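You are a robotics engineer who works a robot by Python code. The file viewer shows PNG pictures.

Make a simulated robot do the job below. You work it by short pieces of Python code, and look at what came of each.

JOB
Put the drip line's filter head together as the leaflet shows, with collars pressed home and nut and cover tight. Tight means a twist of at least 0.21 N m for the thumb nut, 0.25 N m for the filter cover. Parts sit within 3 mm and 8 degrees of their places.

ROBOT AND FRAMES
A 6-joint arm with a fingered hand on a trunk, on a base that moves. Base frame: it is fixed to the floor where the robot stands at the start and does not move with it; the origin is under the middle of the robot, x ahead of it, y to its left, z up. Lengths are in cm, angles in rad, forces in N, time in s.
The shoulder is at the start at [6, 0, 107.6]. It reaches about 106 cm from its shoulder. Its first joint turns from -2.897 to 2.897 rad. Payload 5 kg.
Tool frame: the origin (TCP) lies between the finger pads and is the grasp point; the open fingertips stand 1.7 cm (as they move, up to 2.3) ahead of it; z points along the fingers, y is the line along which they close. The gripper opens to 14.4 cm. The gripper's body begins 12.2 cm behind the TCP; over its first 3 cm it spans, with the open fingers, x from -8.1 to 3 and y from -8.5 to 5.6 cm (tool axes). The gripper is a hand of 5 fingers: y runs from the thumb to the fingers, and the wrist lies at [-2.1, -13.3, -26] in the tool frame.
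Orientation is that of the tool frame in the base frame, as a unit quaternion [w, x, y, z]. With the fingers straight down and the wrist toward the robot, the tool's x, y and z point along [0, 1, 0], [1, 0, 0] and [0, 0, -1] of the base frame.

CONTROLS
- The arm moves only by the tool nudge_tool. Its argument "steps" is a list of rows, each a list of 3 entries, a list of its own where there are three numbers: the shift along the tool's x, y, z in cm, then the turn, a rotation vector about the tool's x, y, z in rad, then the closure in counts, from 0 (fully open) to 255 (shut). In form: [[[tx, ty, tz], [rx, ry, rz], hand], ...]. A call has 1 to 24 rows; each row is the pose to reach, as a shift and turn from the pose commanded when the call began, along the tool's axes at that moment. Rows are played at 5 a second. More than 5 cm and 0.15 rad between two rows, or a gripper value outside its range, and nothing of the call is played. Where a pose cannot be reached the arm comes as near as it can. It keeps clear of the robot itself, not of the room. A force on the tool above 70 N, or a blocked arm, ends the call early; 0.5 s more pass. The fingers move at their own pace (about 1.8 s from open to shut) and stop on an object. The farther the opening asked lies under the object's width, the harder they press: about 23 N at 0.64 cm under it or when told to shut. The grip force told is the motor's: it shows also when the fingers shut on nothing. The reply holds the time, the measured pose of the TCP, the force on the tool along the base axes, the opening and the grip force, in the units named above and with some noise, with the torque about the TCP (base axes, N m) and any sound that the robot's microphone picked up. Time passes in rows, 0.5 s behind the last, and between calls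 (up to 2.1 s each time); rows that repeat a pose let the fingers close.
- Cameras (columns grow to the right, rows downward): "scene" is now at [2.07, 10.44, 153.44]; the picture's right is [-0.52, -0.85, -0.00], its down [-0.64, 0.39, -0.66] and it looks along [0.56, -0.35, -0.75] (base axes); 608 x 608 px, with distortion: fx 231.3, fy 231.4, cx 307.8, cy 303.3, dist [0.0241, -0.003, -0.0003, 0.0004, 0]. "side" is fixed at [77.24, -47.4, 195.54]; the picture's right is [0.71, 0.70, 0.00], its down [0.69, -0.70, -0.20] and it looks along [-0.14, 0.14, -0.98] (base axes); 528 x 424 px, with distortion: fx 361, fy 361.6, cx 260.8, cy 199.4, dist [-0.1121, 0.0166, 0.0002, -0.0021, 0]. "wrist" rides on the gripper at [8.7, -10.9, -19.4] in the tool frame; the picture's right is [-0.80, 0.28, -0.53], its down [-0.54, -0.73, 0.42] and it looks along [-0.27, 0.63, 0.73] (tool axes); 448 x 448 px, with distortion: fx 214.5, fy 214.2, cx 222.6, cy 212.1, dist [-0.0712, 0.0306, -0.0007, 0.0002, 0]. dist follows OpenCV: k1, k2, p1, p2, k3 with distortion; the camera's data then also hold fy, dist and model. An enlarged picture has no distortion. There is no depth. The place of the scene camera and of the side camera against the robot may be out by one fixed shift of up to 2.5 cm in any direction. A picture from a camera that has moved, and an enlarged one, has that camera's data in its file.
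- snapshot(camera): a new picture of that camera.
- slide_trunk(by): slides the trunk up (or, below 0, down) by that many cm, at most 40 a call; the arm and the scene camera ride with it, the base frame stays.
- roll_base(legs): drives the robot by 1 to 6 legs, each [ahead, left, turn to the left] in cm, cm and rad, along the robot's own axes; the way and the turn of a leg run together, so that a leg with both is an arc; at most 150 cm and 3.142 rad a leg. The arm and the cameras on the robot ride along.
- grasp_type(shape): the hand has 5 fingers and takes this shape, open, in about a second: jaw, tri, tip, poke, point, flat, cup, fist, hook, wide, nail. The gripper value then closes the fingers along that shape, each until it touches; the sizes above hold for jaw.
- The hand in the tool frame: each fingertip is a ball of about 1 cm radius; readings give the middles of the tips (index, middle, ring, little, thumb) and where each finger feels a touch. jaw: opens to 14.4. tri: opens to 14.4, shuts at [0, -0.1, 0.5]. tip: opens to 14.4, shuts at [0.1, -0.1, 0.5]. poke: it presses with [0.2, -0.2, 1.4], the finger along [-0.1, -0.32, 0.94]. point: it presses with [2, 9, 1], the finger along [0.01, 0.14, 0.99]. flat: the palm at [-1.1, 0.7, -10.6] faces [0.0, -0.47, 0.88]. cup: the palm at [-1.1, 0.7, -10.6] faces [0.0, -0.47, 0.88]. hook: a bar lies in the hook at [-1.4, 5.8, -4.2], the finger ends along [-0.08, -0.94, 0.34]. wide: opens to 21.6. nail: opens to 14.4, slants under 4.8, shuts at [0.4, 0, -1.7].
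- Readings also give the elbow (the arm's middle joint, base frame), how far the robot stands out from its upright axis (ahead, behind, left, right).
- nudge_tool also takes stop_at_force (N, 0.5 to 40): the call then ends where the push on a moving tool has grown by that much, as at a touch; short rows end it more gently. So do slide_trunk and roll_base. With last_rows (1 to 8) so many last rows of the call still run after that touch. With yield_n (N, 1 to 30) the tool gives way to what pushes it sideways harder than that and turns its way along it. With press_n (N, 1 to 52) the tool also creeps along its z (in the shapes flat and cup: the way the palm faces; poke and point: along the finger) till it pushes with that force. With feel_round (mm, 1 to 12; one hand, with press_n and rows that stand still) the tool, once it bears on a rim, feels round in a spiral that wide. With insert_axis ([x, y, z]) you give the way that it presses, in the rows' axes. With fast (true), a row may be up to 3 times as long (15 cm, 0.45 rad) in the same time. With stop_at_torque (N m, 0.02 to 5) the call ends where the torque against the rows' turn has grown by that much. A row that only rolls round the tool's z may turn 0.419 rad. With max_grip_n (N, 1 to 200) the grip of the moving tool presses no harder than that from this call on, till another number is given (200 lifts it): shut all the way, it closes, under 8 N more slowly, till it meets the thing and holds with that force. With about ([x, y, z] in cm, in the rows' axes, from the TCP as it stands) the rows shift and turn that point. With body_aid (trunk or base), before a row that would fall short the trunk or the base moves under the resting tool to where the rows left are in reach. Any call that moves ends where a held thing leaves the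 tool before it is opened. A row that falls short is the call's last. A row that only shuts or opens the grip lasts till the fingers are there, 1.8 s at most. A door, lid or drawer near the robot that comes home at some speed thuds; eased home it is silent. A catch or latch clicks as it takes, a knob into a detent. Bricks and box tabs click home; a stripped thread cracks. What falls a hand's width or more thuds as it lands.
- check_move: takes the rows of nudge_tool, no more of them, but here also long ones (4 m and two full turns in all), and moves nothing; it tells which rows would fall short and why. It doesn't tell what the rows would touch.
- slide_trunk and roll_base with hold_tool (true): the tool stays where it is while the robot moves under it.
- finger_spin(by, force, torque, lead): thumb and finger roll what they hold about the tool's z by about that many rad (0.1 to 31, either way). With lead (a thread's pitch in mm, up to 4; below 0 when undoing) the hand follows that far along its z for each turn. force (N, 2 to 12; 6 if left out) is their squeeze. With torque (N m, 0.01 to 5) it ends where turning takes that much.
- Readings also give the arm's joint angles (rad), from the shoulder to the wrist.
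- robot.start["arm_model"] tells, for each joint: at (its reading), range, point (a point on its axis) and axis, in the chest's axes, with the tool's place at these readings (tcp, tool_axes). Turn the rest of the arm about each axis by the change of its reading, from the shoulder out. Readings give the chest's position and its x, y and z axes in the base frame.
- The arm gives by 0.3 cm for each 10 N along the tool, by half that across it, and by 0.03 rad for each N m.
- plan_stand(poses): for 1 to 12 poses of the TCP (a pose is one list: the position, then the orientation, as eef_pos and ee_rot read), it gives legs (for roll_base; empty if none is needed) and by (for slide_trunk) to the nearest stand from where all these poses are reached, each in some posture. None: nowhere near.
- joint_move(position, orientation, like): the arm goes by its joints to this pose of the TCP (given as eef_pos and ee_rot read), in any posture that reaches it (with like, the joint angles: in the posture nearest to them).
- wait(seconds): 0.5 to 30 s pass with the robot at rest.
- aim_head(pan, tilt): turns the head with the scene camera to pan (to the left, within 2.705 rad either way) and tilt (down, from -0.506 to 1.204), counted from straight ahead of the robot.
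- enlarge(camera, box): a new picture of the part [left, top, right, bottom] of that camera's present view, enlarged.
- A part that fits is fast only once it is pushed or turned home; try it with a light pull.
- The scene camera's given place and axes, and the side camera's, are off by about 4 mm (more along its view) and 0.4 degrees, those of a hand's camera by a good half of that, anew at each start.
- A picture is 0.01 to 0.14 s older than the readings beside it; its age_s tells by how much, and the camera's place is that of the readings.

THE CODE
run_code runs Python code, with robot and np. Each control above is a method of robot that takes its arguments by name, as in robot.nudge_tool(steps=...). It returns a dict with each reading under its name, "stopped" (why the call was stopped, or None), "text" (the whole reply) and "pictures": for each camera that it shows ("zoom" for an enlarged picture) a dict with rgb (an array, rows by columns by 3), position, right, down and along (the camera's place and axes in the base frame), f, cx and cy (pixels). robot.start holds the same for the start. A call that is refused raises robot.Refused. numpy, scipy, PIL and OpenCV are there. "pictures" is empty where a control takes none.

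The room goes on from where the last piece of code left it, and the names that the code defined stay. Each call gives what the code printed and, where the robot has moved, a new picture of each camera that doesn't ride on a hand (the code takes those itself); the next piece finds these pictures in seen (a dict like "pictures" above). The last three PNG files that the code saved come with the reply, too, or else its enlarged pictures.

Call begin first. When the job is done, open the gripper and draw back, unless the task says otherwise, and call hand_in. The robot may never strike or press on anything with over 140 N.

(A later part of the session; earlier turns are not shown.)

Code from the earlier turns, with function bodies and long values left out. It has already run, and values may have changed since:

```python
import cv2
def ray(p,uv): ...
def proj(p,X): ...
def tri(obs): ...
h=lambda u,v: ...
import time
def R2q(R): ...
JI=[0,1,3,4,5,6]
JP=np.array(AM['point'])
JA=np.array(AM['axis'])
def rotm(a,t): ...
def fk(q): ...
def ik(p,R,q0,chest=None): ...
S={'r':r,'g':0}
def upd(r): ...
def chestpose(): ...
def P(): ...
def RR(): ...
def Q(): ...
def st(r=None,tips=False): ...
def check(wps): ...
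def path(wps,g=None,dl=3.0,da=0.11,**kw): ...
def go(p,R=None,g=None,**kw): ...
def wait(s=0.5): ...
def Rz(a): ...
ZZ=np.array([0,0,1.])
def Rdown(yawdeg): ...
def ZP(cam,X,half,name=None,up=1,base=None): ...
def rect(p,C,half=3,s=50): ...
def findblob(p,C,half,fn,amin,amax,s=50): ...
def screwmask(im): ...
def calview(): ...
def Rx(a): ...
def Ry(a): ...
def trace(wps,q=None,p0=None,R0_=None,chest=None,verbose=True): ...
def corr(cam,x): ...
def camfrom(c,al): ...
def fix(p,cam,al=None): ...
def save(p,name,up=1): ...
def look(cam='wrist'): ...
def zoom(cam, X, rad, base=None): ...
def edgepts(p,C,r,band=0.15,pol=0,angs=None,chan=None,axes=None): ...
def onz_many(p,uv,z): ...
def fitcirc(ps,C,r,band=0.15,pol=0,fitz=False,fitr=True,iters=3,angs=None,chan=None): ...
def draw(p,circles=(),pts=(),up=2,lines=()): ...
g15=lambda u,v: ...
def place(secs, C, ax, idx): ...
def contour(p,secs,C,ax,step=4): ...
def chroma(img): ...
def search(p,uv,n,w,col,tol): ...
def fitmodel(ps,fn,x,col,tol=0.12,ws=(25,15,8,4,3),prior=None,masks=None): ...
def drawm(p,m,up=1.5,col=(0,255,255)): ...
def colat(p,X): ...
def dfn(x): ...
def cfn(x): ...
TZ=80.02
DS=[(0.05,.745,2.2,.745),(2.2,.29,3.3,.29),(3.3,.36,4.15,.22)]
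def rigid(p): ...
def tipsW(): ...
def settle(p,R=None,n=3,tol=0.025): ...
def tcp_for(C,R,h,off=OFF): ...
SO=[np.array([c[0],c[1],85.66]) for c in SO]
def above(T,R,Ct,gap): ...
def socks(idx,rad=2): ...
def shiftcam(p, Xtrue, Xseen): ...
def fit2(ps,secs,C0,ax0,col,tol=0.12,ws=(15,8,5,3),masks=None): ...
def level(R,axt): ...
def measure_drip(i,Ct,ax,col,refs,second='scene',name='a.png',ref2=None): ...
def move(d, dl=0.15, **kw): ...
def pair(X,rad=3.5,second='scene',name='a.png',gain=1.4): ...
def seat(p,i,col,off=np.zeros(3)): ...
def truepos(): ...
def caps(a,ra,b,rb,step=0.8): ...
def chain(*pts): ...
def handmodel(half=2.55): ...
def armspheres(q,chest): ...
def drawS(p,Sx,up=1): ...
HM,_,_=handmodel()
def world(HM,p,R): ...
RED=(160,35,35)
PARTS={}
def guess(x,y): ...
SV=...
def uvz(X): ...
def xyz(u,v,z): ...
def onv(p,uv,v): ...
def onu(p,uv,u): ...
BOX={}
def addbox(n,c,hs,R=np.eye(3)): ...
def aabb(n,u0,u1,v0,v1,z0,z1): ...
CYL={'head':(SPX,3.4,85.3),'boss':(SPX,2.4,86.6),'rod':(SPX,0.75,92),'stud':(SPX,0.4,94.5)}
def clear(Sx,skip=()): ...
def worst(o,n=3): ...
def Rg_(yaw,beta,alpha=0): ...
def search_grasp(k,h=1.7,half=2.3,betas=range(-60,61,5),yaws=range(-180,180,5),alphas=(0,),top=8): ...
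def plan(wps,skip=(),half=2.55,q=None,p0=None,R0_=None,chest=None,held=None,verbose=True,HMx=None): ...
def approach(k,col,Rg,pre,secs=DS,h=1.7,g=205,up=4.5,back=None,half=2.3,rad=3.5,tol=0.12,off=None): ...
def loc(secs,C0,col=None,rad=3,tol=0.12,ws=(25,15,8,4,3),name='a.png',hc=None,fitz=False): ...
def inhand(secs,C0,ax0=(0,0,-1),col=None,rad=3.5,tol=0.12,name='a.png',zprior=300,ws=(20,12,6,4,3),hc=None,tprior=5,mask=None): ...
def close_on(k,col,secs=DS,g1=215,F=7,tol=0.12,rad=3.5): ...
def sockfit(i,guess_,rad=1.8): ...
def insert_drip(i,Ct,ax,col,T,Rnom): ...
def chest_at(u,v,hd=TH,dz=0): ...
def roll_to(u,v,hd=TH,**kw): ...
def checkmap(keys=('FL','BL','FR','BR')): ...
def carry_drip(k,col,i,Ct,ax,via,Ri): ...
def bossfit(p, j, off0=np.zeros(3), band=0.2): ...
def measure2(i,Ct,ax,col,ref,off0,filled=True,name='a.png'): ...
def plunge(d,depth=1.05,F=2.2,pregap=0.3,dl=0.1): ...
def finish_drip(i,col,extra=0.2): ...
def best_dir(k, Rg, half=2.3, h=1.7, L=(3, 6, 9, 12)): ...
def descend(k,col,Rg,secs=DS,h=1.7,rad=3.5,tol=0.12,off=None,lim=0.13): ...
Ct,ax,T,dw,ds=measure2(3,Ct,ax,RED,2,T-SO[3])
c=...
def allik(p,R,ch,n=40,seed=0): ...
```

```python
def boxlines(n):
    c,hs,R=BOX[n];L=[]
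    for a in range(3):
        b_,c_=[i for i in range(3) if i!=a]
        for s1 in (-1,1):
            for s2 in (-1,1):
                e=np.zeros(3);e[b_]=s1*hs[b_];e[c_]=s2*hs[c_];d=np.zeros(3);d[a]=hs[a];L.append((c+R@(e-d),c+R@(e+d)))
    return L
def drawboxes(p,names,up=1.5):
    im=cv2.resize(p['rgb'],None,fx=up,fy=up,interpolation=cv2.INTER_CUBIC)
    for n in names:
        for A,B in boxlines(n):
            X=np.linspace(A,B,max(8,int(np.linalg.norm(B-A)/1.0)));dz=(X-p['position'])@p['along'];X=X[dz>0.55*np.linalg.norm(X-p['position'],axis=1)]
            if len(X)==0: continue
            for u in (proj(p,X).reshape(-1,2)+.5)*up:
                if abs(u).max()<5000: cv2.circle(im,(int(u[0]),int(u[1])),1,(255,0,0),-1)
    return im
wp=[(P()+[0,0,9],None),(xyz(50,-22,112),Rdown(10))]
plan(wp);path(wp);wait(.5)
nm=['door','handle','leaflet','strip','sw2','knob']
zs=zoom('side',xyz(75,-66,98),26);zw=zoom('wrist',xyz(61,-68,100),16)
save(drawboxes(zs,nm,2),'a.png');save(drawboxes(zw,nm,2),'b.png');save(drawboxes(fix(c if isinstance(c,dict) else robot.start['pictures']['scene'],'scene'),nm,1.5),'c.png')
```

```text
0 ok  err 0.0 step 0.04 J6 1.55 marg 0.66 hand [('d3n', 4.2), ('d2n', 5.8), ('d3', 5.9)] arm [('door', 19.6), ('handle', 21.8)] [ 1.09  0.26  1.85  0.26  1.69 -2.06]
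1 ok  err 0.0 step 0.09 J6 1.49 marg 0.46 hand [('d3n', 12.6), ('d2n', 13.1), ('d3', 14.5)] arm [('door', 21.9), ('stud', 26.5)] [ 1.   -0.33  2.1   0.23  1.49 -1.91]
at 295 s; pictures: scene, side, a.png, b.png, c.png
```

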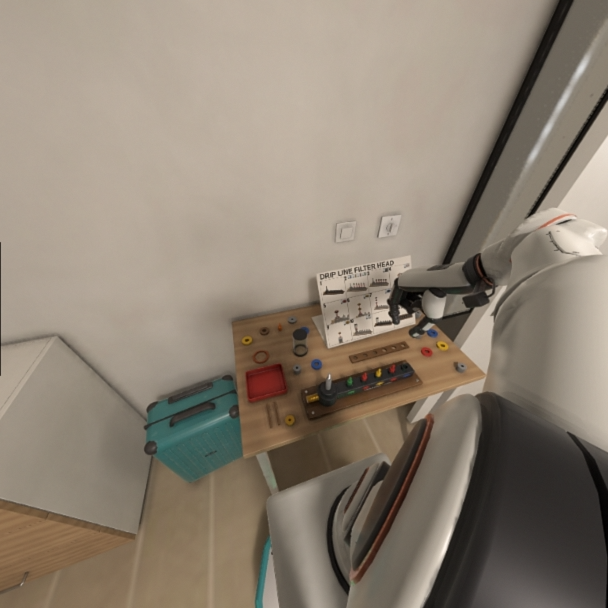

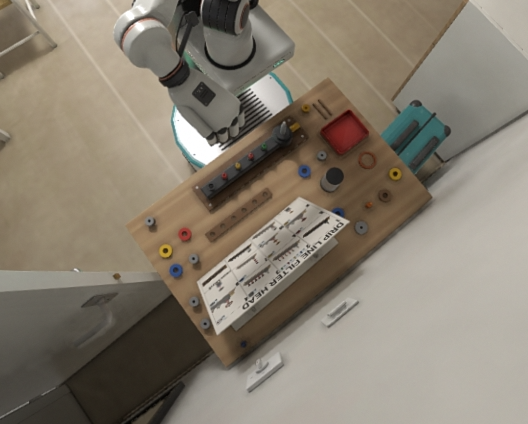

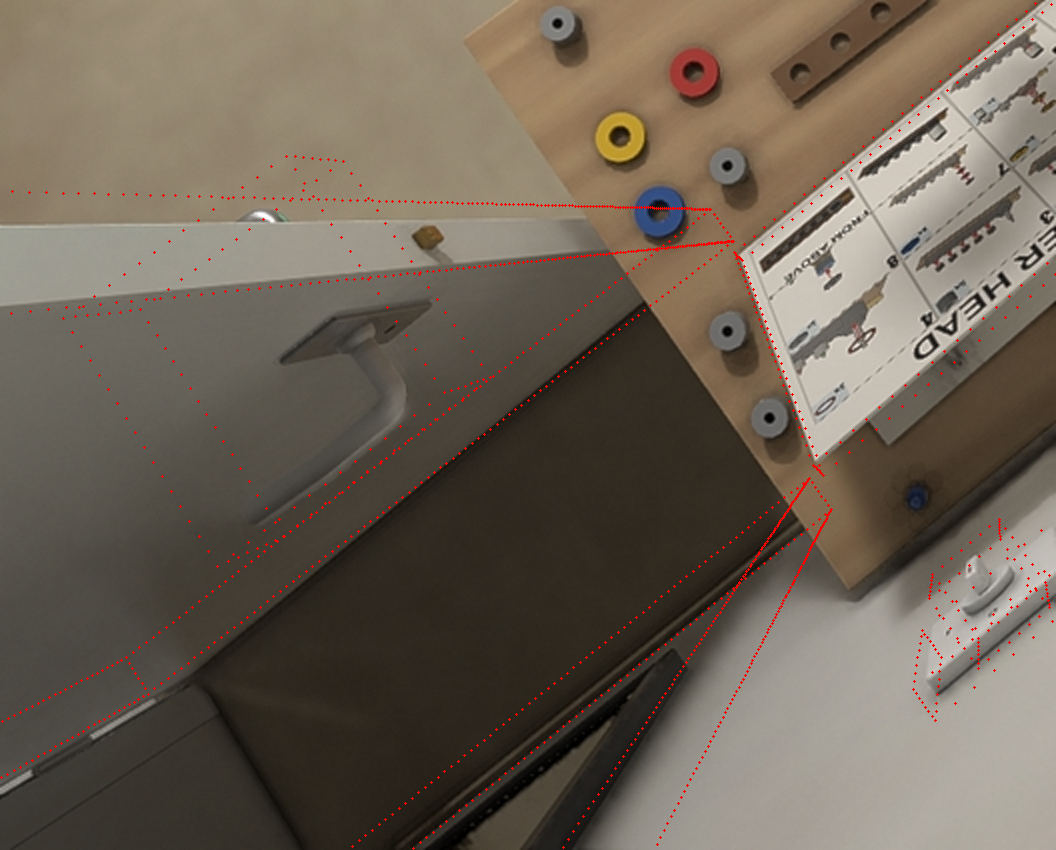

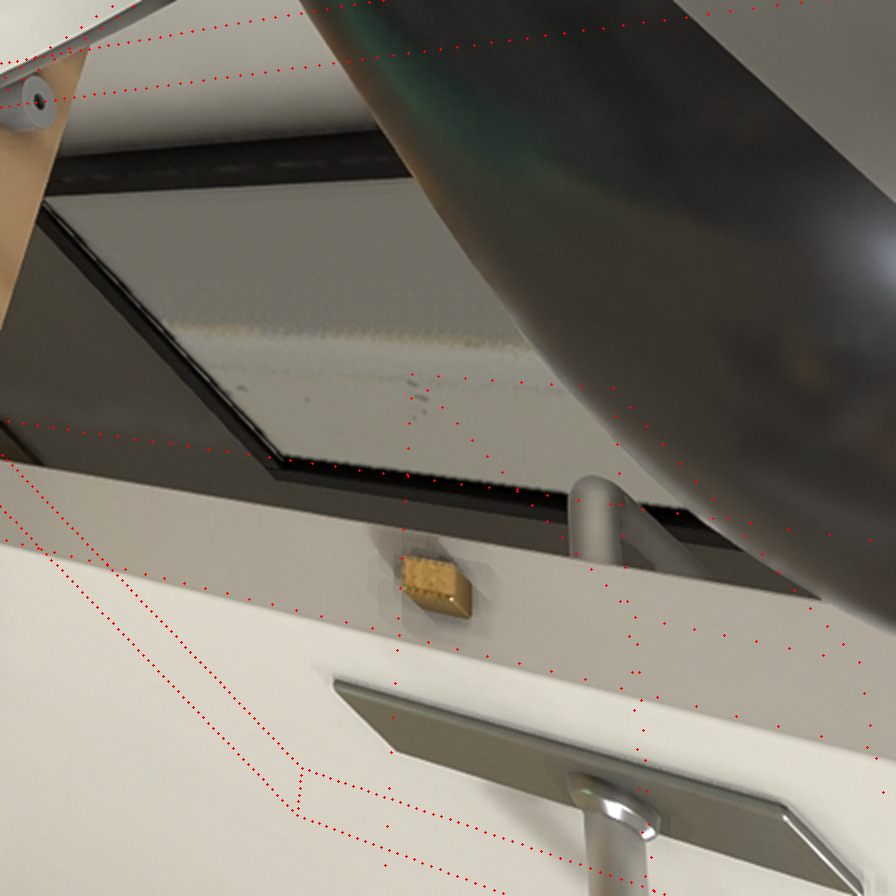

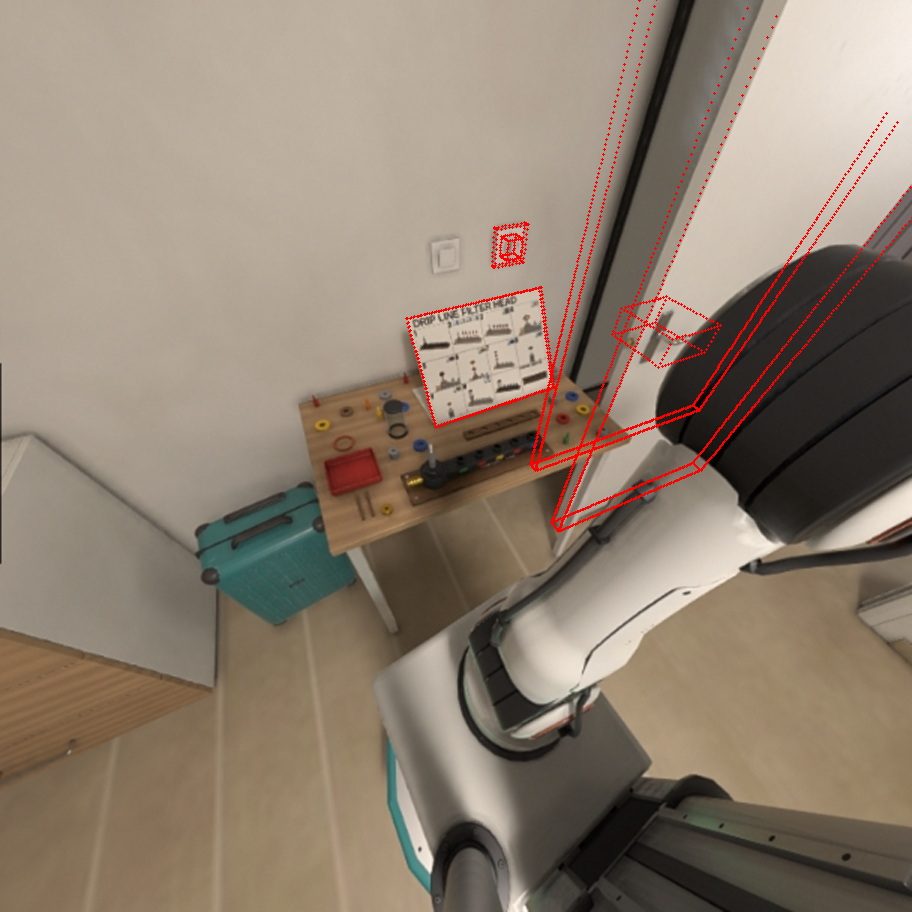

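```python
def vline(obs):
    A=[];b_=[]
    for p,uv in obs:
        o,d=ray(p,uv);n=np.array([-d[1],d[0]]);n/=np.linalg.norm(n);A.append(n);b_.append(n@o[:2])
    return uvz(np.r_[np.linalg.lstsq(np.array(A),np.array(b_),rcond=None)[0],0])
print('door front',vline([(zs,h(300,222)),(zw,h(400,638))]),'back',vline([(zs,h(300,281)),(zw,h(400,528))]))
print('handle knee',uvz(tri([(zs,h(395,402)),(zw,h(592,490))])[0]),'latch',uvz(tri([(zs,h(431,236)),(zw,h(430,575))])[0]))
aabb('door',59.3,64.0,-160,-67.0,0,205);aabb('latch',60.5,63,-68,-66,99,101.5);aabb('handle',52.5,70.5,-87,-71.8,99,106);aabb('strip',96,101,-200,-83,0,250)
# quick arm placement from the wrist point
L1=np.linalg.norm(JP[3]-JP[1]);L2=np.linalg.norm(JP[5]-JP[3])
def armquick(wr,sh):
    d=wr-sh;D=np.linalg.norm(d);Dc=min(D,L1+L2-1e-3);ex=d/D;hz=np.array([d[0],d[1],0]);hz/=np.linalg.norm(hz);side=np.cross(hz,ZZ);up=np.cross(side,ex)
    a=(L1**2-L2**2+Dc**2)/(2*Dc);el=sh+ex*a+up*np.sqrt(max(L1**2-a*a,0))
    f=(wr-el)/np.linalg.norm(wr-el);ang=np.arccos(((JP[5]-JP[3])/L2)@JA[4]/np.linalg.norm(JA[4]));d5=rotm(side,-ang)@f;j5=wr-27.9*d5
    t=np.linspace(0,1,7)[:,None]
    return np.vstack([np.c_[el+(j5-el)*t[::3],8.5-1.5*t[::3]],np.c_[j5+(wr-5*d5-j5)*t,7-0.8*t],np.r_[wr,6.8]]),D,d5,el,j5
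cp,cR=chestpose();pts=fk(Q())[2];a_=armquick(cp+cR@pts[5],cp+cR@pts[1]);print(a_[3]-(cp+cR@pts[3]),a_[4]-(cp+cR@pts[4]))
NB=['table','wall','sw2','knob','strip','door','latch','handle','leaflet','foot','gus2','gus2b']
def fastclear(Sx,boxes,cyls):
    out=[]
    for n in boxes:
        c_,hs,R=BOX[n];d=np.abs((Sx[:,:3]-c_)@R)-hs;out.append((np.linalg.norm(np.maximum(d,0),axis=1)+np.minimum(d.max(1),0)-Sx[:,3]).min())
    for n in cyls:
        c_,r,zt=CYL[n];d=np.c_[np.linalg.norm(Sx[:,:2]-c_[:2],axis=1)-r,Sx[:,2]-zt];out.append((np.linalg.norm(np.maximum(d,0),axis=1)+np.minimum(d.max(1),0)-Sx[:,3]).min())
    return np.array(out)
HMb=handmodel(2.3)[0];WR=np.array([-2.1,-13.3,-26])
def posecost(x,sh,cyls=('bd','c4','c5','c3')):
    p=xyz(*x[:3]);R=Rg_(x[3],x[4],x[5]);A,D,d5,_,_=armquick(p+R@WR,sh)
    ch_=fastclear(world(HMb,p,R),NB,cyls);ca=fastclear(A,NB,())
    bend=np.degrees(np.arccos(np.clip(d5@(R@[0,.6,.8]),-1,1)))
    return ch_,ca,D,bend
for bu,bv in [(20,-14),(21,-18),(21,-22),(21,-26)]:
    sh=xyz(bu+6,bv,107.6)
    for Rn in [(90,-45),(87,-43),(85,-42)]:
        tg=tcp_for(PARTS['bd'],Rg_(*Rn),1.7);ch_,ca,D,bend=posecost(np.r_[uvz(tg),Rn,0],sh,('c4','c5'))
        print(bu,bv,Rn,'hand',ch_[1:].min().round(1),'arm',ca.min().round(1),NB[ca.argmin()],'D',round(D,1),'bend',round(bend))
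```

```text
door front [ 59.534 -67.215   0.   ] back [ 63.357 -67.316   0.   ]
handle knee [ 69.186 -73.407 102.052] latch [ 61.406 -66.43  100.12 ]
[-0.026 -0.012  0.001] [-0.019 -0.005 -0.005]
20 -14 (90, -45) hand 1.9 arm 3.9 handle D 78.2 bend 92
20 -14 (87, -43) hand 1.6 arm 4.4 handle D 77.6 bend 90
20 -14 (85, -42) hand 1.3 arm 4.7 handle D 77.1 bend 88
21 -18 (90, -45) hand 1.9 arm 3.8 handle D 74.8 bend 83
21 -18 (87, -43) hand 1.6 arm 4.3 handle D 74.1 bend 80
21 -18 (85, -42) hand 1.3 arm 4.6 handle D 73.6 bend 78
21 -22 (90, -45) hand 1.9 arm 3.4 handle D 72.1 bend 78
21 -22 (87, -43) hand 1.6 arm 4.1 handle D 71.5 bend 75
21 -22 (85, -42) hand 1.3 arm 4.4 handle D 71.0 bend 73
21 -26 (90, -45) hand 1.9 arm 3.0 door D 69.6 bend 74
21 -26 (87, -43) hand 1.6 arm 3.5 door D 69.0 bend 71
21 -26 (85, -42) hand 1.3 arm 3.8 door D 68.5 bend 69
at 295 s; pictures: none, as the robot has not moved
```

```python
from scipy.optimize import minimize
sh=xyz(27,-22,107.6);Rn=(90,-45);Rg=Rg_(*Rn);tg=tcp_for(PARTS['bd'],Rg,1.7)
xe=np.r_[uvz(tg)+[0,0,4.0],Rn,0];xs=np.array([68,-48,106,45,-35,0.])
def routecost(W,report=False,n=6):
    W=np.vstack([xs,W.reshape(-1,6),xe]);c=0;mins=[]
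    for a,b_ in zip(W,W[1:]):
        m=[99,99]
        for t in np.linspace(0,1,n,endpoint=False):
            ch_,ca,D,bend=posecost(a+(b_-a)*t,sh)
            c+=np.exp(-(ch_-1.0)/0.8).sum()+np.exp(-(ca-1.0)/0.8).sum()+np.exp((D-75)/0.8)+np.exp((bend-105)/3)+np.exp((30-bend)/3)
            m=[min(m[0],ch_.min()),min(m[1],ca.min())]
        c+=0.002*(np.sum((b_-a)[:3]**2)+0.15*np.sum((b_-a)[3:]**2));mins.append(np.round(m,1))
    return mins if report else c
W0=np.array([[80,-62,99,50,-40,0],[90,-64,96,58,-42,0],[95,-61,93,75,-45,0],[96.5,-57,89.5,86,-45,0]],float)
sc_=np.tile([1,1,1,4,4,4],4)
t=time.time();s=minimize(lambda y:np.log(routecost(W0.ravel()+y*sc_)),np.zeros(24),method='L-BFGS-B',options=dict(maxiter=40,eps=1e-3))
Wb=(W0.ravel()+s.x*sc_).reshape(-1,6);print(time.time()-t,Wb.round(1),routecost(Wb,True,15))
```

```text
45.29724669456482 [[ 73.1 -54.4 106.3  49.1 -29.7  18.6]
 [ 78.3 -62.3 106.4  54.7 -24.5  32.9]
 [ 85.8 -69.9 102.6  66.5 -21.5  41. ]
 [ 93.  -70.6  95.4  90.8 -30.2  43.1]] [array([9.5, 7.7]), array([6.1, 5.7]), array([4.3, 6.3]), array([4.5, 5.3]), array([1.1, 3.5])]
at 295 s; pictures: none, as the robot has not moved
```

```python
def X2(x): return (xyz(*x[:3]),Rg_(x[3],x[4],x[5]))
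ch=chest_at(21,-22)
route=[X2(x) for x in Wb]+[X2(np.array([96.0,-62,90.5,91,-39,20])),X2(xe+[0,-2.5,1.8,0,0,0]),X2(xe)]
ps_,Rs_=X2(xs)
for q in allik(ps_,Rs_,ch,20):
    print(q.round(2))
    if q[5]<0: qs_=q;plan(route+[(tg,Rg)],skip=(),half=2.3,q=q,p0=ps_,R0_=Rs_,chest=ch)
for yaw in (20,40,60,80,100,120):
    Ri=Rg_(yaw,-45);ti=tcp_for(SO[4]-[0,0,1],Ri,1.7);W=world(handmodel(2.3)[0],ti,Ri)
    print(yaw,worst(clear(W,skip=('so4',))),[[q.round(1)[JI] for q in allik(ti,Ri,chest_at(*b_),12) if q[5]<0] for b_ in [(21,-22),(10,-18)]])
```

```text
[ 0.91 -0.17  0.    2.2  -1.84 -1.16  0.9 ]
0 ok  err 0.0 step 0.10 J6 1.08 marg 0.43 hand [('door', 9.4), ('gus2', 9.7), ('leaflet', 10.0)] arm [('door', 7.6), ('d2n', 23.0)] [ 0.74  0.05  1.85 -2.32 -1.09  1.21]
1 ok  err 0.0 step 0.08 J6 1.10 marg 0.25 hand [('leaflet', 6.0), ('door', 7.6), ('handle', 8.9)] arm [('door', 5.8), ('wall', 22.0)] [ 0.66  0.33  1.46 -2.61 -1.22  1.41]
2 ok  err 0.0 step 0.08 J6 1.23 marg 0.18 hand [('leaflet', 4.3), ('door', 4.7), ('wall', 7.5)] arm [('door', 6.5), ('wall', 13.2)] [ 0.64  0.68  1.04 -2.69 -1.33  1.32]
3 ok  err 0.0 step 0.11 J6 1.21 marg 0.20 hand [('wall', 4.4), ('leaflet', 4.9), ('door', 5.2)] arm [('door', 5.4), ('wall', 12.5)] [ 0.68  0.84  0.98 -2.48 -1.21  0.6 ]
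4 ok  err 0.0 step 0.08 J6 1.26 marg 0.46 hand [('wall', 2.3), ('leaflet', 3.7), ('handle', 4.0)] arm [('door', 3.6), ('handle', 8.3)] [ 0.71  1.02  0.83 -2.   -1.54  0.63]
5 ok  err 0.0 step 0.08 J6 1.58 marg 0.75 hand [('wall', 1.9), ('bd', 2.3), ('leaflet', 2.9)] arm [('door', 2.2), ('handle', 3.1)] [ 0.73  1.14  0.79 -1.63 -1.76  0.72]
6 ok  err 0.0 step 0.07 J6 1.66 marg 0.82 hand [('bd', 1.1), ('wall', 1.9), ('leaflet', 2.6)] arm [('door', 2.9), ('handle', 3.4)] [ 0.71  1.1   0.92 -1.65 -1.66  0.63]
7 BAD err 0.0 step 0.03 J6 1.63 marg 0.87 hand [('bd', 0.4), ('table', 1.6), ('wall', 1.9)] arm [('door', 3.6), ('handle', 3.7)] [ 0.71  1.16  0.91 -1.66 -1.63  0.57]
[ 0.91 -0.17  0.    2.2   0.67  1.16 -2.88]
20 [('d3n', 0.6), ('bar', 0.9), ('d3', 1.2)] [[], []]
40 [('d3n', -1.0), ('d3', 0.4), ('bar', 0.8)] [[], []]
60 [('d3n', -0.4), ('d3', 0.0), ('so3', 0.7)] [[], []]
80 [('d3', 0.5), ('d3n', 0.7), ('so3', 0.7)] [[], [array([ 0.9,  0.2,  2.5, -1.6, -1.3, -0.1])]]
100 [('bar', 0.8), ('so3', 0.9), ('d3', 1.1)] [[array([ 1.1,  0.2,  2.5, -2. , -1.5, -0.2])], [array([ 0.9,  0.3,  2.2, -1.8, -1.5, -0.1])]]
120 [('bar', 0.8), ('so3', 1.4), ('d3', 1.7)] [[array([ 1. ,  0.3,  2.3, -2.1, -1.7, -0.2])], [array([ 0.8,  0.5,  2. , -1.9, -1.8, -0. ])]]
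at 295 s; pictures: none, as the robot has not moved
```

```python
pf=xyz(58,-24,119);Rf=Rg_(45,-35)
wp=[(xyz(56,-22,119),Rdown(20))];plan(wp);path(wp)
sol=allik(pf,Rf,chestpose(),20);print(sol)
qf=[q for q in sol if q[5]<0][0]
# sweep of the plain joint path
q0=Q();cm={}
for t in np.linspace(0,1,25):
    q=q0+(qf-q0)*t;p_,R_,_=fk(q);cp,cR=chestpose();o=clear(np.vstack([world(HM,cp+cR@p_,cR@R_),armspheres(q,(cp,cR))]))
    for k,v in o.items(): cm[k]=min(cm.get(k,99),v)
print(worst(cm))
if min(cm.values())>8:
    r=upd(robot.joint_move(position=pf.tolist(),orientation=R2q(Rf),like=qf.tolist()));st(tips=True)
```

```text
0 ok  err 0.0 step 0.07 J6 1.53 marg 0.53 hand [('d2n', 23.3), ('d1n', 23.6), ('stud', 23.8)] arm [('stud', 26.4), ('rod', 27.1)] [ 0.88 -0.17  1.79  0.13  1.69 -1.94]
[array([ 0.946, -0.348,  0.   ,  2.028, -1.871, -1.456,  1.286]), array([ 0.947, -0.348,  0.   ,  2.028,  0.432,  1.456, -2.695])]
[('door', 11.6), ('d3n', 25.8), ('handle', 26.2)]
Traceback (most recent call last):
  File "code69", line 13, in <module>
    r=upd(robot.joint_move(position=pf.tolist(),orientation=R2q(Rf),like=qf.tolist()));st(tips=True)
          ~~~~~~~~~~~~~~~~^^^^^^^^^^^^^^^^^^^^^^^^^^^^^^^^^^^^^^^^^^^^^^^^^^^^^^^^^^^
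Refused: it found no way there; nothing moved
at 297 s; pictures: scene, side
```

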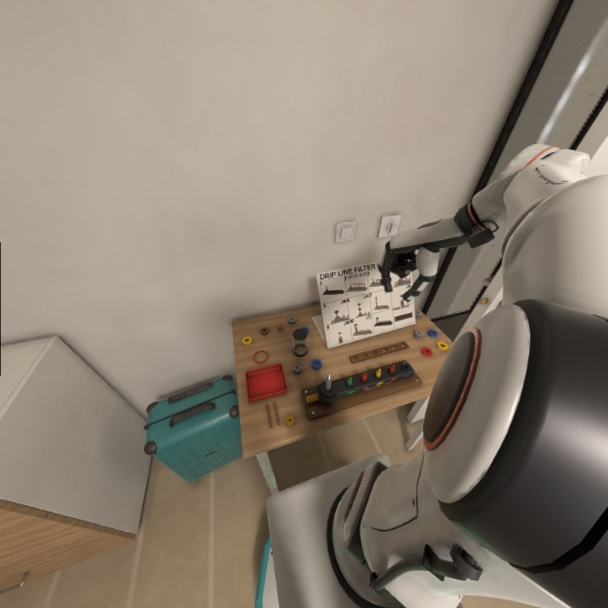

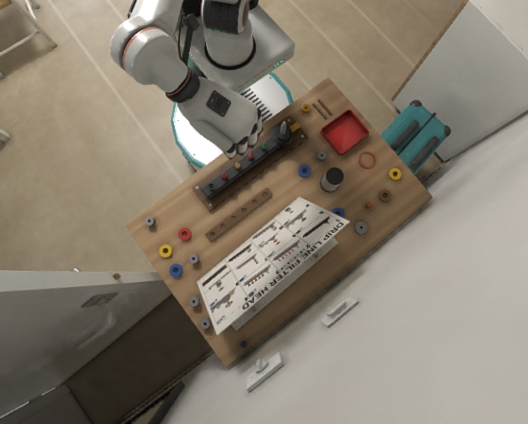

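```python
def jstages(qf,n=5):
    q0=Q();cp,cR=chestpose()
    for t in np.linspace(0,1,n+1)[1:]:
        q=q0+(qf-q0)*t
        if abs(q[5])<0.2: continue
        p_,R_,_=fk(q)
        try: r=upd(robot.joint_move(position=(cp+cR@p_).tolist(),orientation=R2q(cR@R_),like=q.tolist()))
        except robot.Refused as e: print('refused',t,e);return False
        print(round(t,2),r['joint angles'],r['stopped'])
        if r['stopped'] or np.abs(Q()-q).max()>0.4: return False
    return True
print(jstages(qf,5));st()
```

```text
0.2 [0.89, -0.199, 0.0, 1.836, -0.264, 1.052, -1.29] None
0.4 [0.899, -0.236, 0.0, 1.881, -0.682, 0.435, -0.635] None
0.6 [0.913, -0.274, 0.0, 1.934, -1.051, -0.197, -0.03] None
0.8 [0.927, -0.309, 0.0, 1.979, -1.473, -0.824, 0.637] None
1.0 [0.944, -0.351, 0.0, 2.033, -1.869, -1.445, 1.276] None
True
t 305.3 p [54.35, -31.43, 119.03] q [0.281, 0.366, 0.88, -0.116] F [0.1, -0.3, 0.5] T [0.02, -0.01, -0.02] w 2.8 gf 0.1 stop None
at 305 s; pictures: scene, side
```

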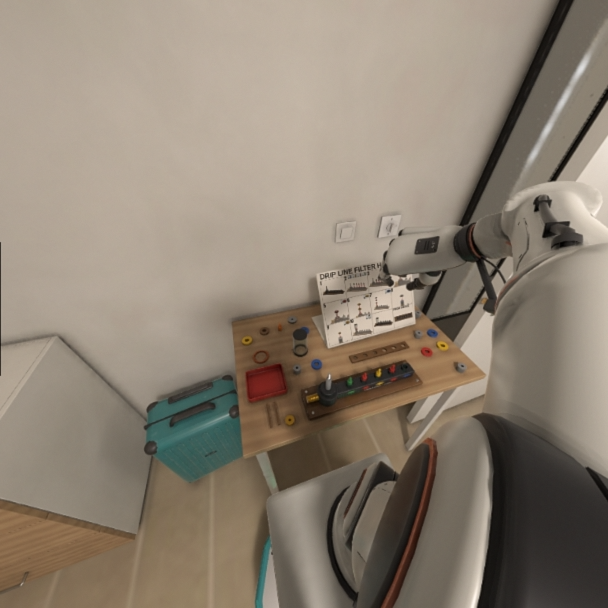

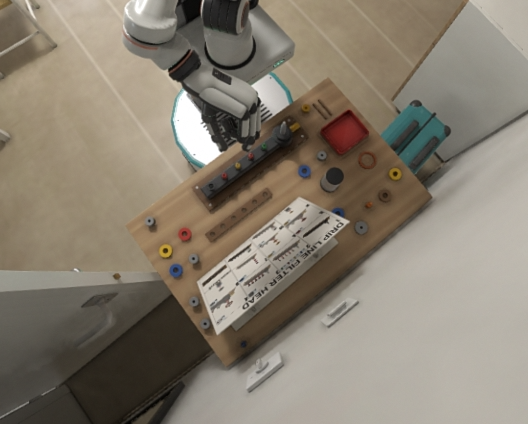

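```python
roll_to(14,-22);roll_to(21,-22);wait(1);st(tips=True);print(S['r']['stands out'])
upd(robot.aim_head(pan=-0.55,tilt=0.7))
routeX=[xs]+list(Wb)+[np.array([96.0,-63,90.8,91,-38,24]),xe+[0,-3.2,2.0,0,2,8],xe]
route=[X2(x) for x in routeX]
plan(route+[(tg,Rg)],half=2.3)
print(check(route+[(tg,Rg)]))
```

```text
[11.42, -23.28, -0.135] [ 14.357 -21.593   0.   ] None [11.4, -23.0, 107.58]
[18.1, -24.32, -0.129] [ 21.116 -21.753   0.   ] None [17.87, -24.47, 107.59]
t 309.4 p [58.4, -54.01, 118.95] q [0.278, 0.365, 0.881, -0.117] F [0.23, 0.01, -0.13] T [0.01, -0.01, -0.02] w 2.8 gf 0.0 stop None
    tips [[0.07, 2.58, 0.64], [-1.16, -0.59, -6.64], [-3.56, -1.0, -7.98], [-5.17, -1.15, -8.8], [-0.03, -2.68, 0.4]] J [0.941, -0.347, 0.0, 2.028, -1.876, -1.447, 1.285]
[48.7, 31.9, 31.9, 33.4]
0 ok  err 0.0 step 0.06 J6 1.16 marg 0.37 hand [('gus2', 11.4), ('door', 14.1), ('leaflet', 14.2)] arm [('door', 12.4), ('d2n', 23.1)] [ 0.91 -0.17  2.2  -1.84 -1.16  0.9 ]
1 ok  err 0.0 step 0.10 J6 1.08 marg 0.44 hand [('door', 9.4), ('gus2', 9.7), ('leaflet', 10.0)] arm [('door', 7.6), ('d2n', 23.1)] [ 0.73  0.06  1.85 -2.32 -1.09  1.21]
2 ok  err 0.0 step 0.08 J6 1.10 marg 0.25 hand [('leaflet', 6.0), ('door', 7.6), ('handle', 8.9)] arm [('door', 5.8), ('wall', 22.0)] [ 0.66  0.34  1.46 -2.61 -1.22  1.41]
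3 ok  err 0.0 step 0.08 J6 1.23 marg 0.18 hand [('leaflet', 4.3), ('door', 4.7), ('wall', 7.5)] arm [('door', 6.5), ('wall', 13.2)] [ 0.64  0.69  1.03 -2.69 -1.33  1.32]
4 ok  err 0.0 step 0.11 J6 1.21 marg 0.20 hand [('wall', 4.4), ('leaflet', 4.9), ('door', 5.2)] arm [('door', 5.4), ('wall', 12.5)] [ 0.68  0.85  0.98 -2.48 -1.21  0.6 ]
5 ok  err 0.0 step 0.08 J6 1.26 marg 0.46 hand [('wall', 2.3), ('leaflet', 4.1), ('handle', 4.2)] arm [('door', 4.2), ('handle', 9.2)] [ 0.7   0.99  0.85 -2.08 -1.47  0.6 ]
6 ok  err 0.0 step 0.07 J6 1.51 marg 0.82 hand [('wall', 1.9), ('bd', 2.2), ('leaflet', 2.6)] arm [('door', 3.7), ('handle', 5.5)] [ 0.71  1.06  0.88 -1.79 -1.61  0.63]
7 ok  err 0.0 step 0.07 J6 1.64 marg 0.86 hand [('bd', 1.1), ('wall', 1.9), ('leaflet', 2.5)] arm [('door', 3.6), ('handle', 3.9)] [ 0.71  1.1   0.91 -1.65 -1.67  0.63]
8 BAD err 0.0 step 0.03 J6 1.63 marg 0.86 hand [('bd', 0.4), ('table', 1.6), ('wall', 1.9)] arm [('door', 3.6), ('handle', 3.7)] [ 0.71  1.17  0.9  -1.65 -1.63  0.57]
every row is in reach
fingertips at the last pose, as now bent (base frame): [[89.3, -62.9, 81.7], [85.0, -66.0, 87.8], [85.8, -66.4, 90.2], [86.4, -66.6, 92.1], [89.2, -68.0, 81.9]]
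at 311 s; pictures: scene, side
```

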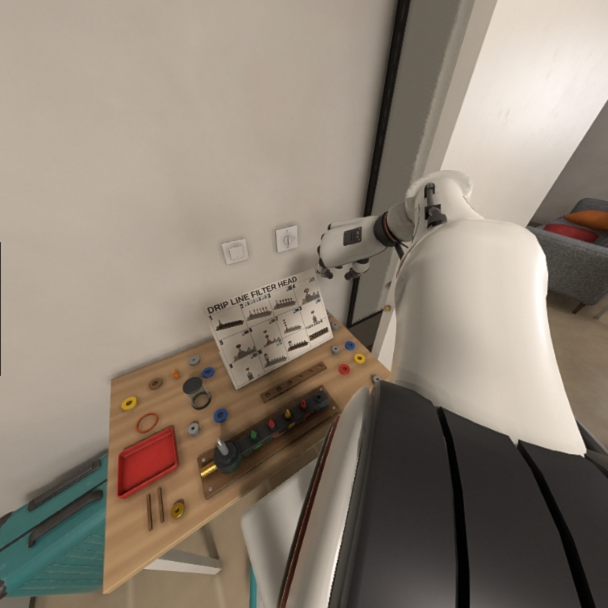

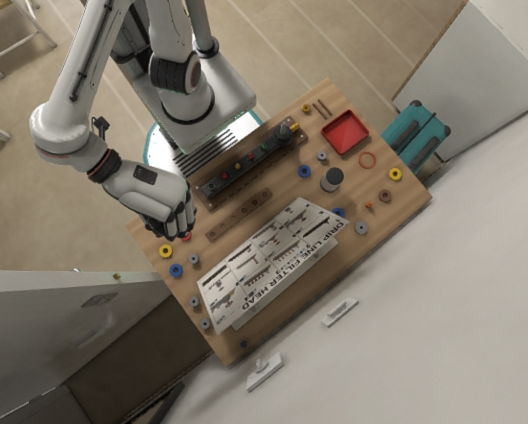

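```python
r=path(route[:2],g=205,dl=2.5,da=0.09)
r=path(route[2:5],dl=1.2,da=0.05,stop_at_force=8);wait(.5);st(tips=True)
zs=zoom('side',xyz(78,-62,100),26);save(drawS(zs,np.vstack([world(HM,P(),RR()),armspheres(Q(),chestpose())]),2),'a.png')
b=look();save(draw(b,pts=[PARTS['bd']]),'b.png')
```

```text
t 327.7 p [82.99, -82.07, 95.44] q [0.245, -0.103, 0.898, -0.352] F [0.07, -0.12, -0.21] T [0.02, 0.0, 0.02] w 2.8 gf 0.0 stop None
    tips [[0.07, 2.58, 0.64], [-1.16, -0.59, -6.64], [-3.56, -1.0, -7.98], [-5.17, -1.15, -8.8], [-0.03, -2.68, 0.4]] J [0.684, 0.831, 0.0, 0.998, -2.482, -1.206, 0.599]
at 328 s; pictures: scene, side, a.png, b.png
```

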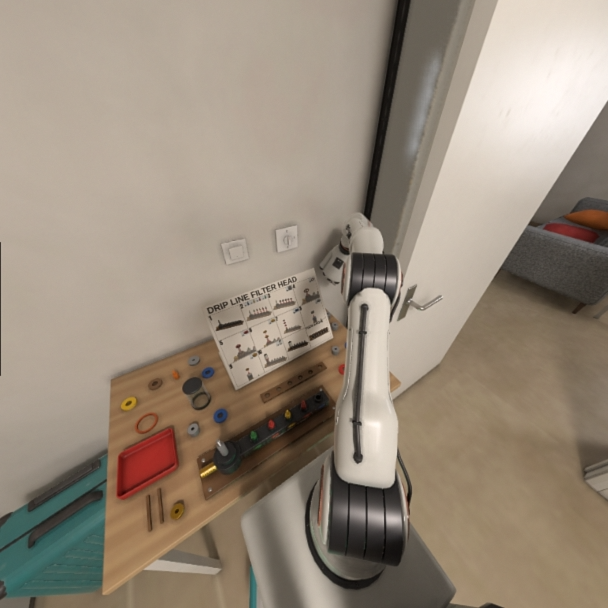

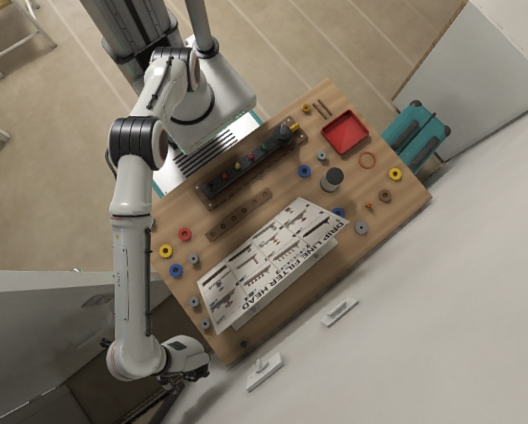

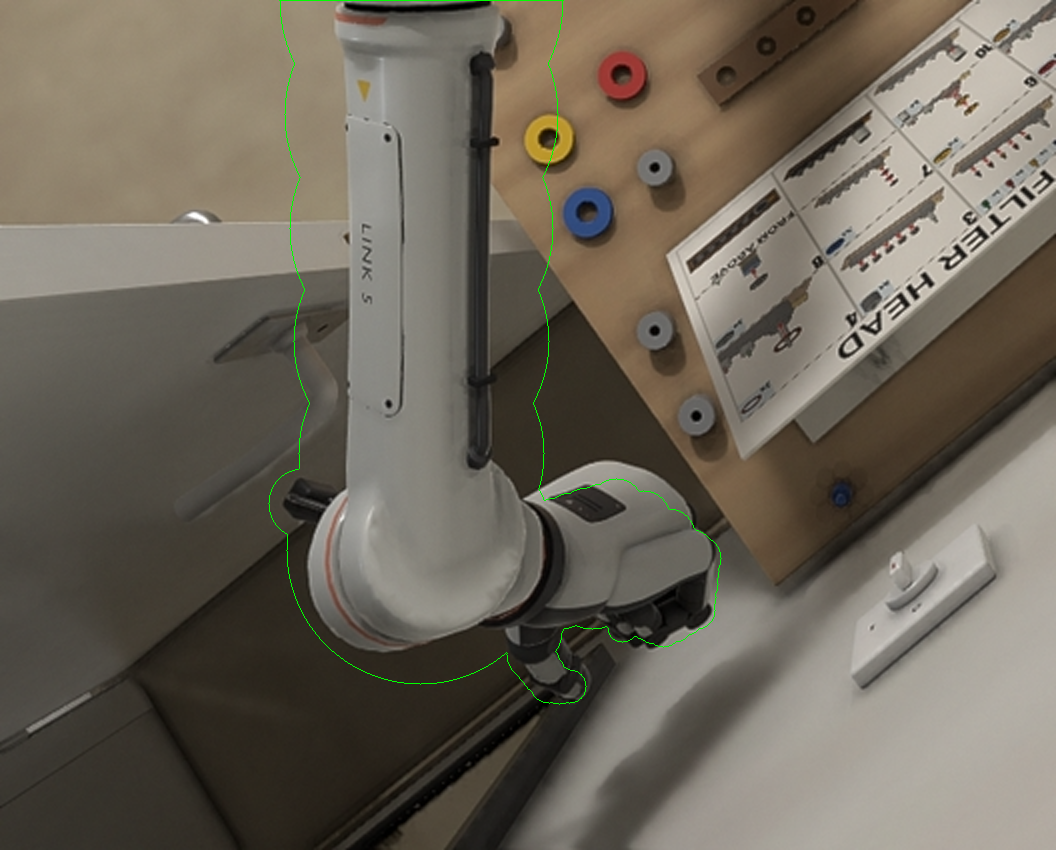

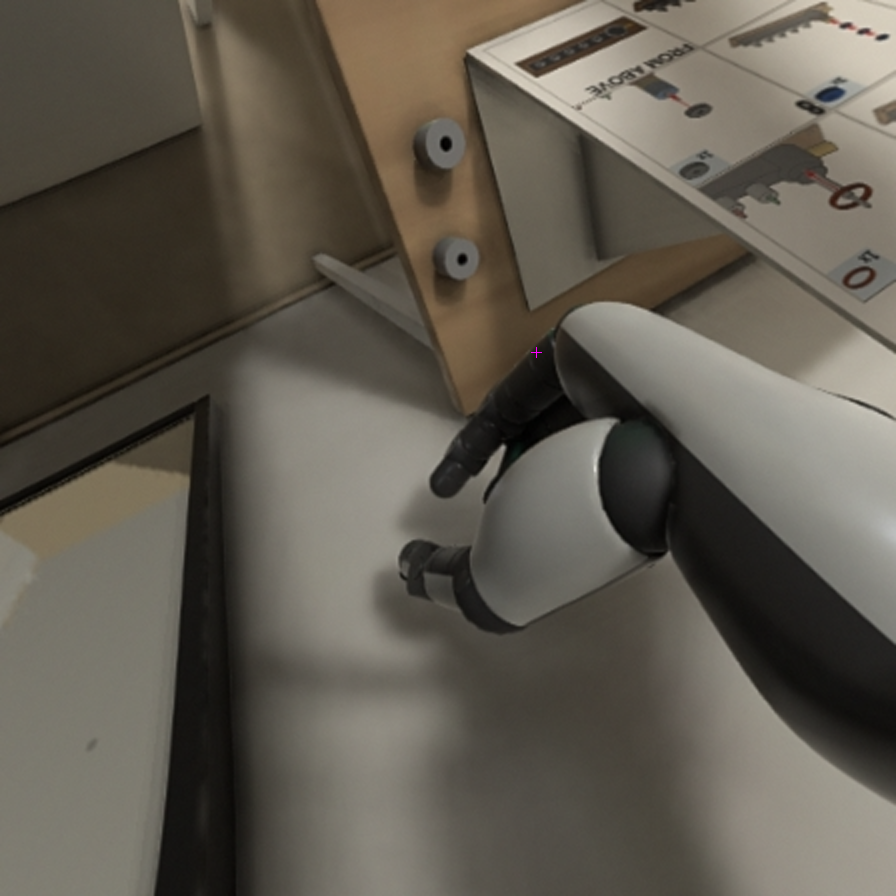

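```python
_hm0=handmodel
def handmodel(half=2.55):
    H_,a,b_=_hm0(half)
    ex=chain((1.0,3.9,-10.4,1.9),(0.8,0.8,-13,2.4),(0.2,-2.5,-15.2,2.6))+chain((-2,3.9,-10.8,1.9),(-2,0.8,-13.2,2.3),(-2,-2.5,-15.5,2.5))
    return np.vstack([H_,np.array(ex)]),a,b_
HM=handmodel()[0]
save(drawS(zs,world(HM,P(),RR()),2),'c.png')
if plan(route[5:],half=2.3):
    r=path(route[5:7],dl=0.8,da=0.04,stop_at_force=5);wait(.5);st()
    BLU2=(25,42,85)
    b=look();save(draw(b,pts=[PARTS['bd']]),'b.png')
    C=loc(DS,PARTS['bd'],BLU2,rad=3.5)
```

```text
0 ok  err 0.0 step 0.09 J6 1.26 marg 0.47 hand [('wall', 2.3), ('leaflet', 3.1), ('handle', 4.2)] arm [('door', 4.2), ('handle', 9.2)] [ 0.7   0.98  0.87 -2.08 -1.47  0.6 ]
1 ok  err 0.0 step 0.07 J6 1.50 marg 0.84 hand [('leaflet', 1.2), ('wall', 1.9), ('bd', 2.2)] arm [('door', 3.7), ('handle', 5.5)] [ 0.71  1.05  0.9  -1.79 -1.61  0.62]
2 ok  err 0.0 step 0.07 J6 1.64 marg 0.88 hand [('leaflet', 1.1), ('bd', 1.1), ('wall', 1.9)] arm [('door', 3.7), ('handle', 3.9)] [ 0.71  1.09  0.93 -1.65 -1.67  0.62]
t 335.2 p [88.48, -68.62, 88.12] q [0.365, -0.025, 0.928, -0.066] F [-0.25, 0.1, -0.14] T [0.02, -0.02, 0.02] w 2.8 gf 0.1 stop None
loc [ 89.149 -65.89   80.02 ] (1.02, [137], 0.69)
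at 335 s; pictures: scene, side, c.png, b.png, a.png
```

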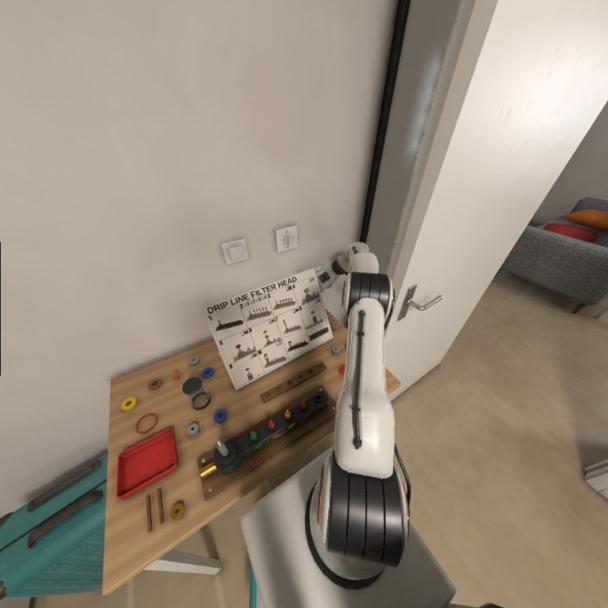

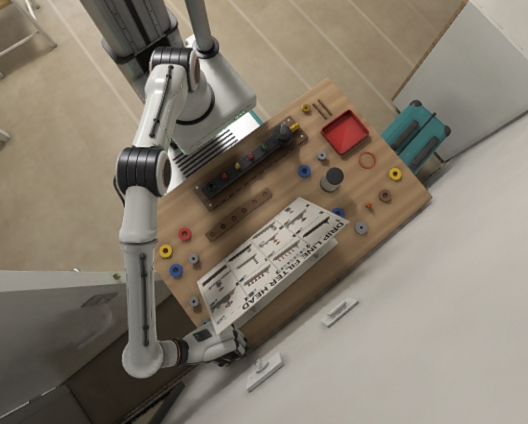

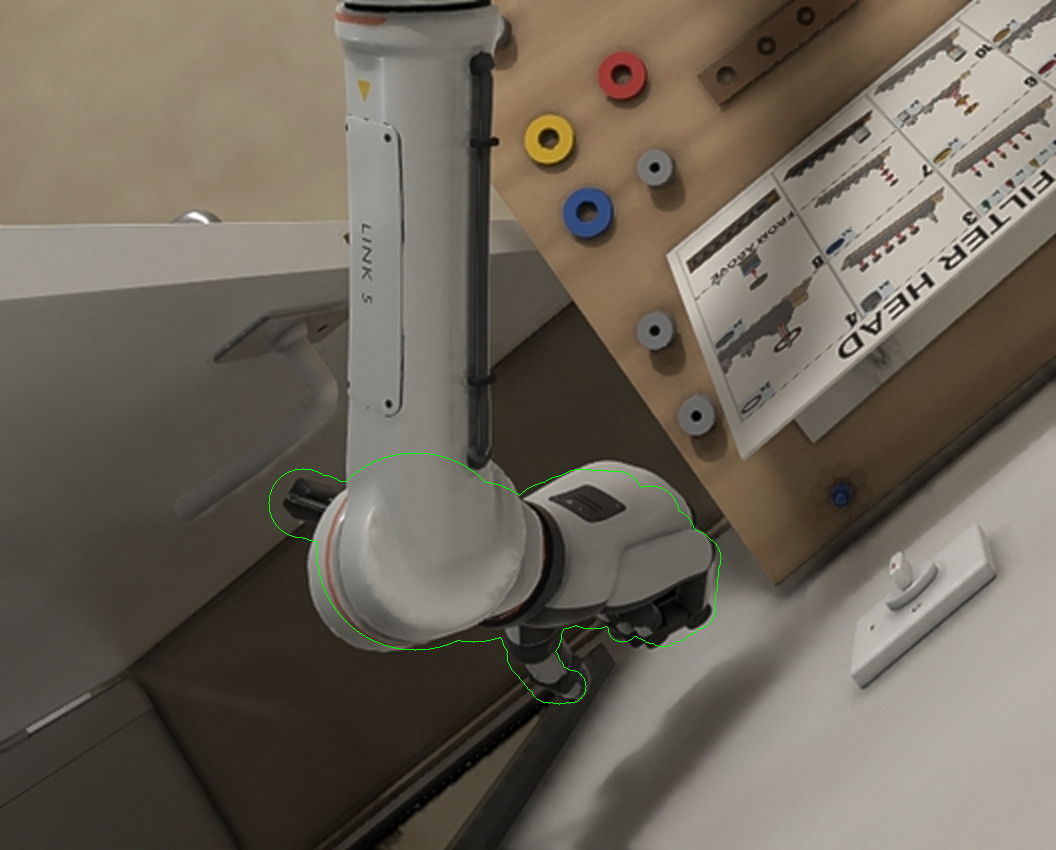

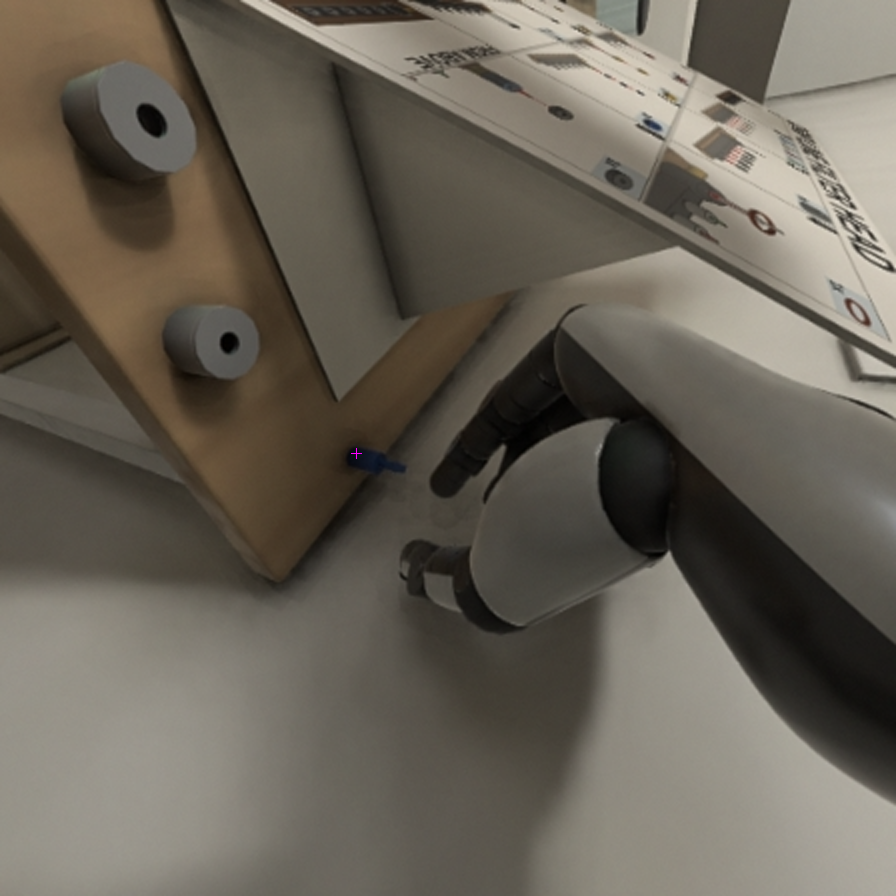

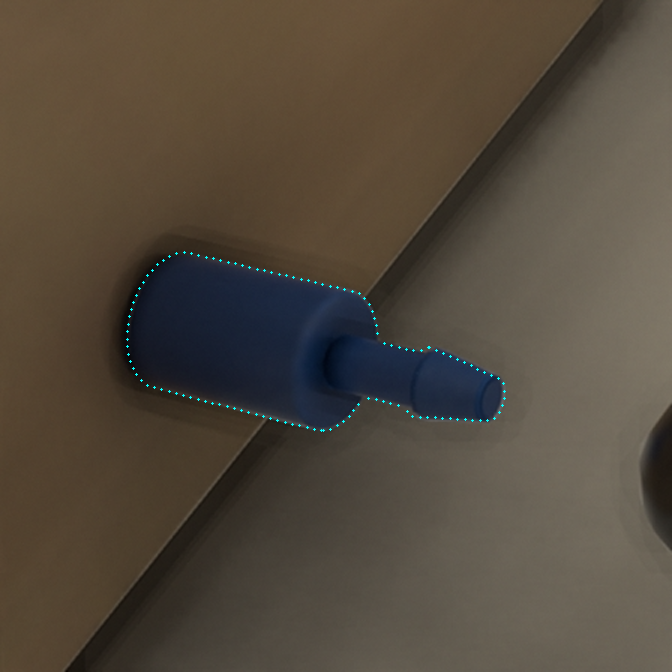

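```python
def loc2(secs,C0,col,others,rad=3.5,tol=0.12,ws=(15,8,4,3)):
    p=rigid(zoom('wrist',np.array(C0)+[0,0,2],rad));S['lastp']=p;fn=lambda x:(secs,np.array(x),ZZ);x0=np.array(C0,float)
    x,e=fitmodel([p]+others,fn,x0,col,tol,ws,prior=lambda y:(y-x0)*1.0);S['im']=drawm(p,fn(x),1.5);print('loc2',x,uvz(x),e);return x
C=loc2(DS,C,BLU2,[SV[1]['bd']])
CS=[(0,1.40,2.3,1.40)];GREY=(110,110,110)
for k in ('c4','c5'): PARTS[k]=loc(CS,PARTS[k],GREY,tol=0.05,name=None,ws=(40,25,12,6,3))
PARTS['bd']=np.r_[C[:2],TZ]
tg=tcp_for(PARTS['bd'],Rg,1.7)
r=go(tg+[0,0,4.0],Rg,dl=0.6,da=0.04,stop_at_force=4);wait(.5);st()
C=loc2(DS,PARTS['bd'],BLU2,[SV[1]['bd']]);im0=S['im']
if not r['stopped'] and np.linalg.norm(C-PARTS['bd'])<0.4:
    tg=tcp_for(C,Rg,1.7);r=go(tg,Rg,dl=0.5,stop_at_force=3.5);print(r['stopped']);wait(.5);st(tips=True)
    C=loc2(DS,C,BLU2,[SV[1]['bd']]);d=tcp_for(C,RR(),1.7)-P();print('offset uvz',uvz(d))
save(np.hstack([im0,S['im']]),'a.png')
```

```text
loc2 [ 89.214 -65.851  79.962] [ 97.037 -53.66   79.962] (0.96, [135, 72], 0.76)
loc [ 69.578 -67.625  80.02 ] (0.65, [156], 0.79)
loc [ 76.664 -69.774  80.02 ] (0.99, [176], 0.71)
t 337.7 p [89.07, -65.77, 86.2] q [0.384, 0.0, 0.923, 0.003] F [0.2, 0.08, 0.38] T [0.0, 0.0, 0.0] w 2.8 gf 0.0 stop None
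loc2 [ 89.219 -65.972  80.123] [ 97.057 -53.779  80.123] (1.5, [148, 62], 0.51)
None
t 340.2 p [88.9, -65.71, 82.18] q [0.38, -0.001, 0.925, 0.0] F [-0.61, 0.11, -0.04] T [0.04, -0.02, -0.01] w 2.8 gf 0.2 stop None
    tips [[0.07, 2.58, 0.64], [-1.16, -0.59, -6.64], [-3.56, -1.0, -7.98], [-5.17, -1.15, -8.8], [-0.03, -2.68, 0.4]] J [0.71, 1.159, 0.0, 0.901, -1.66, -1.635, 0.576]
loc2 [ 89.217 -65.867  80.096] [ 97.042 -53.675  80.096] (0.92, [131, 65], 0.63)
offset uvz [ 0.053 -0.01   0.056]
at 340 s; pictures: scene, side, a.png
```

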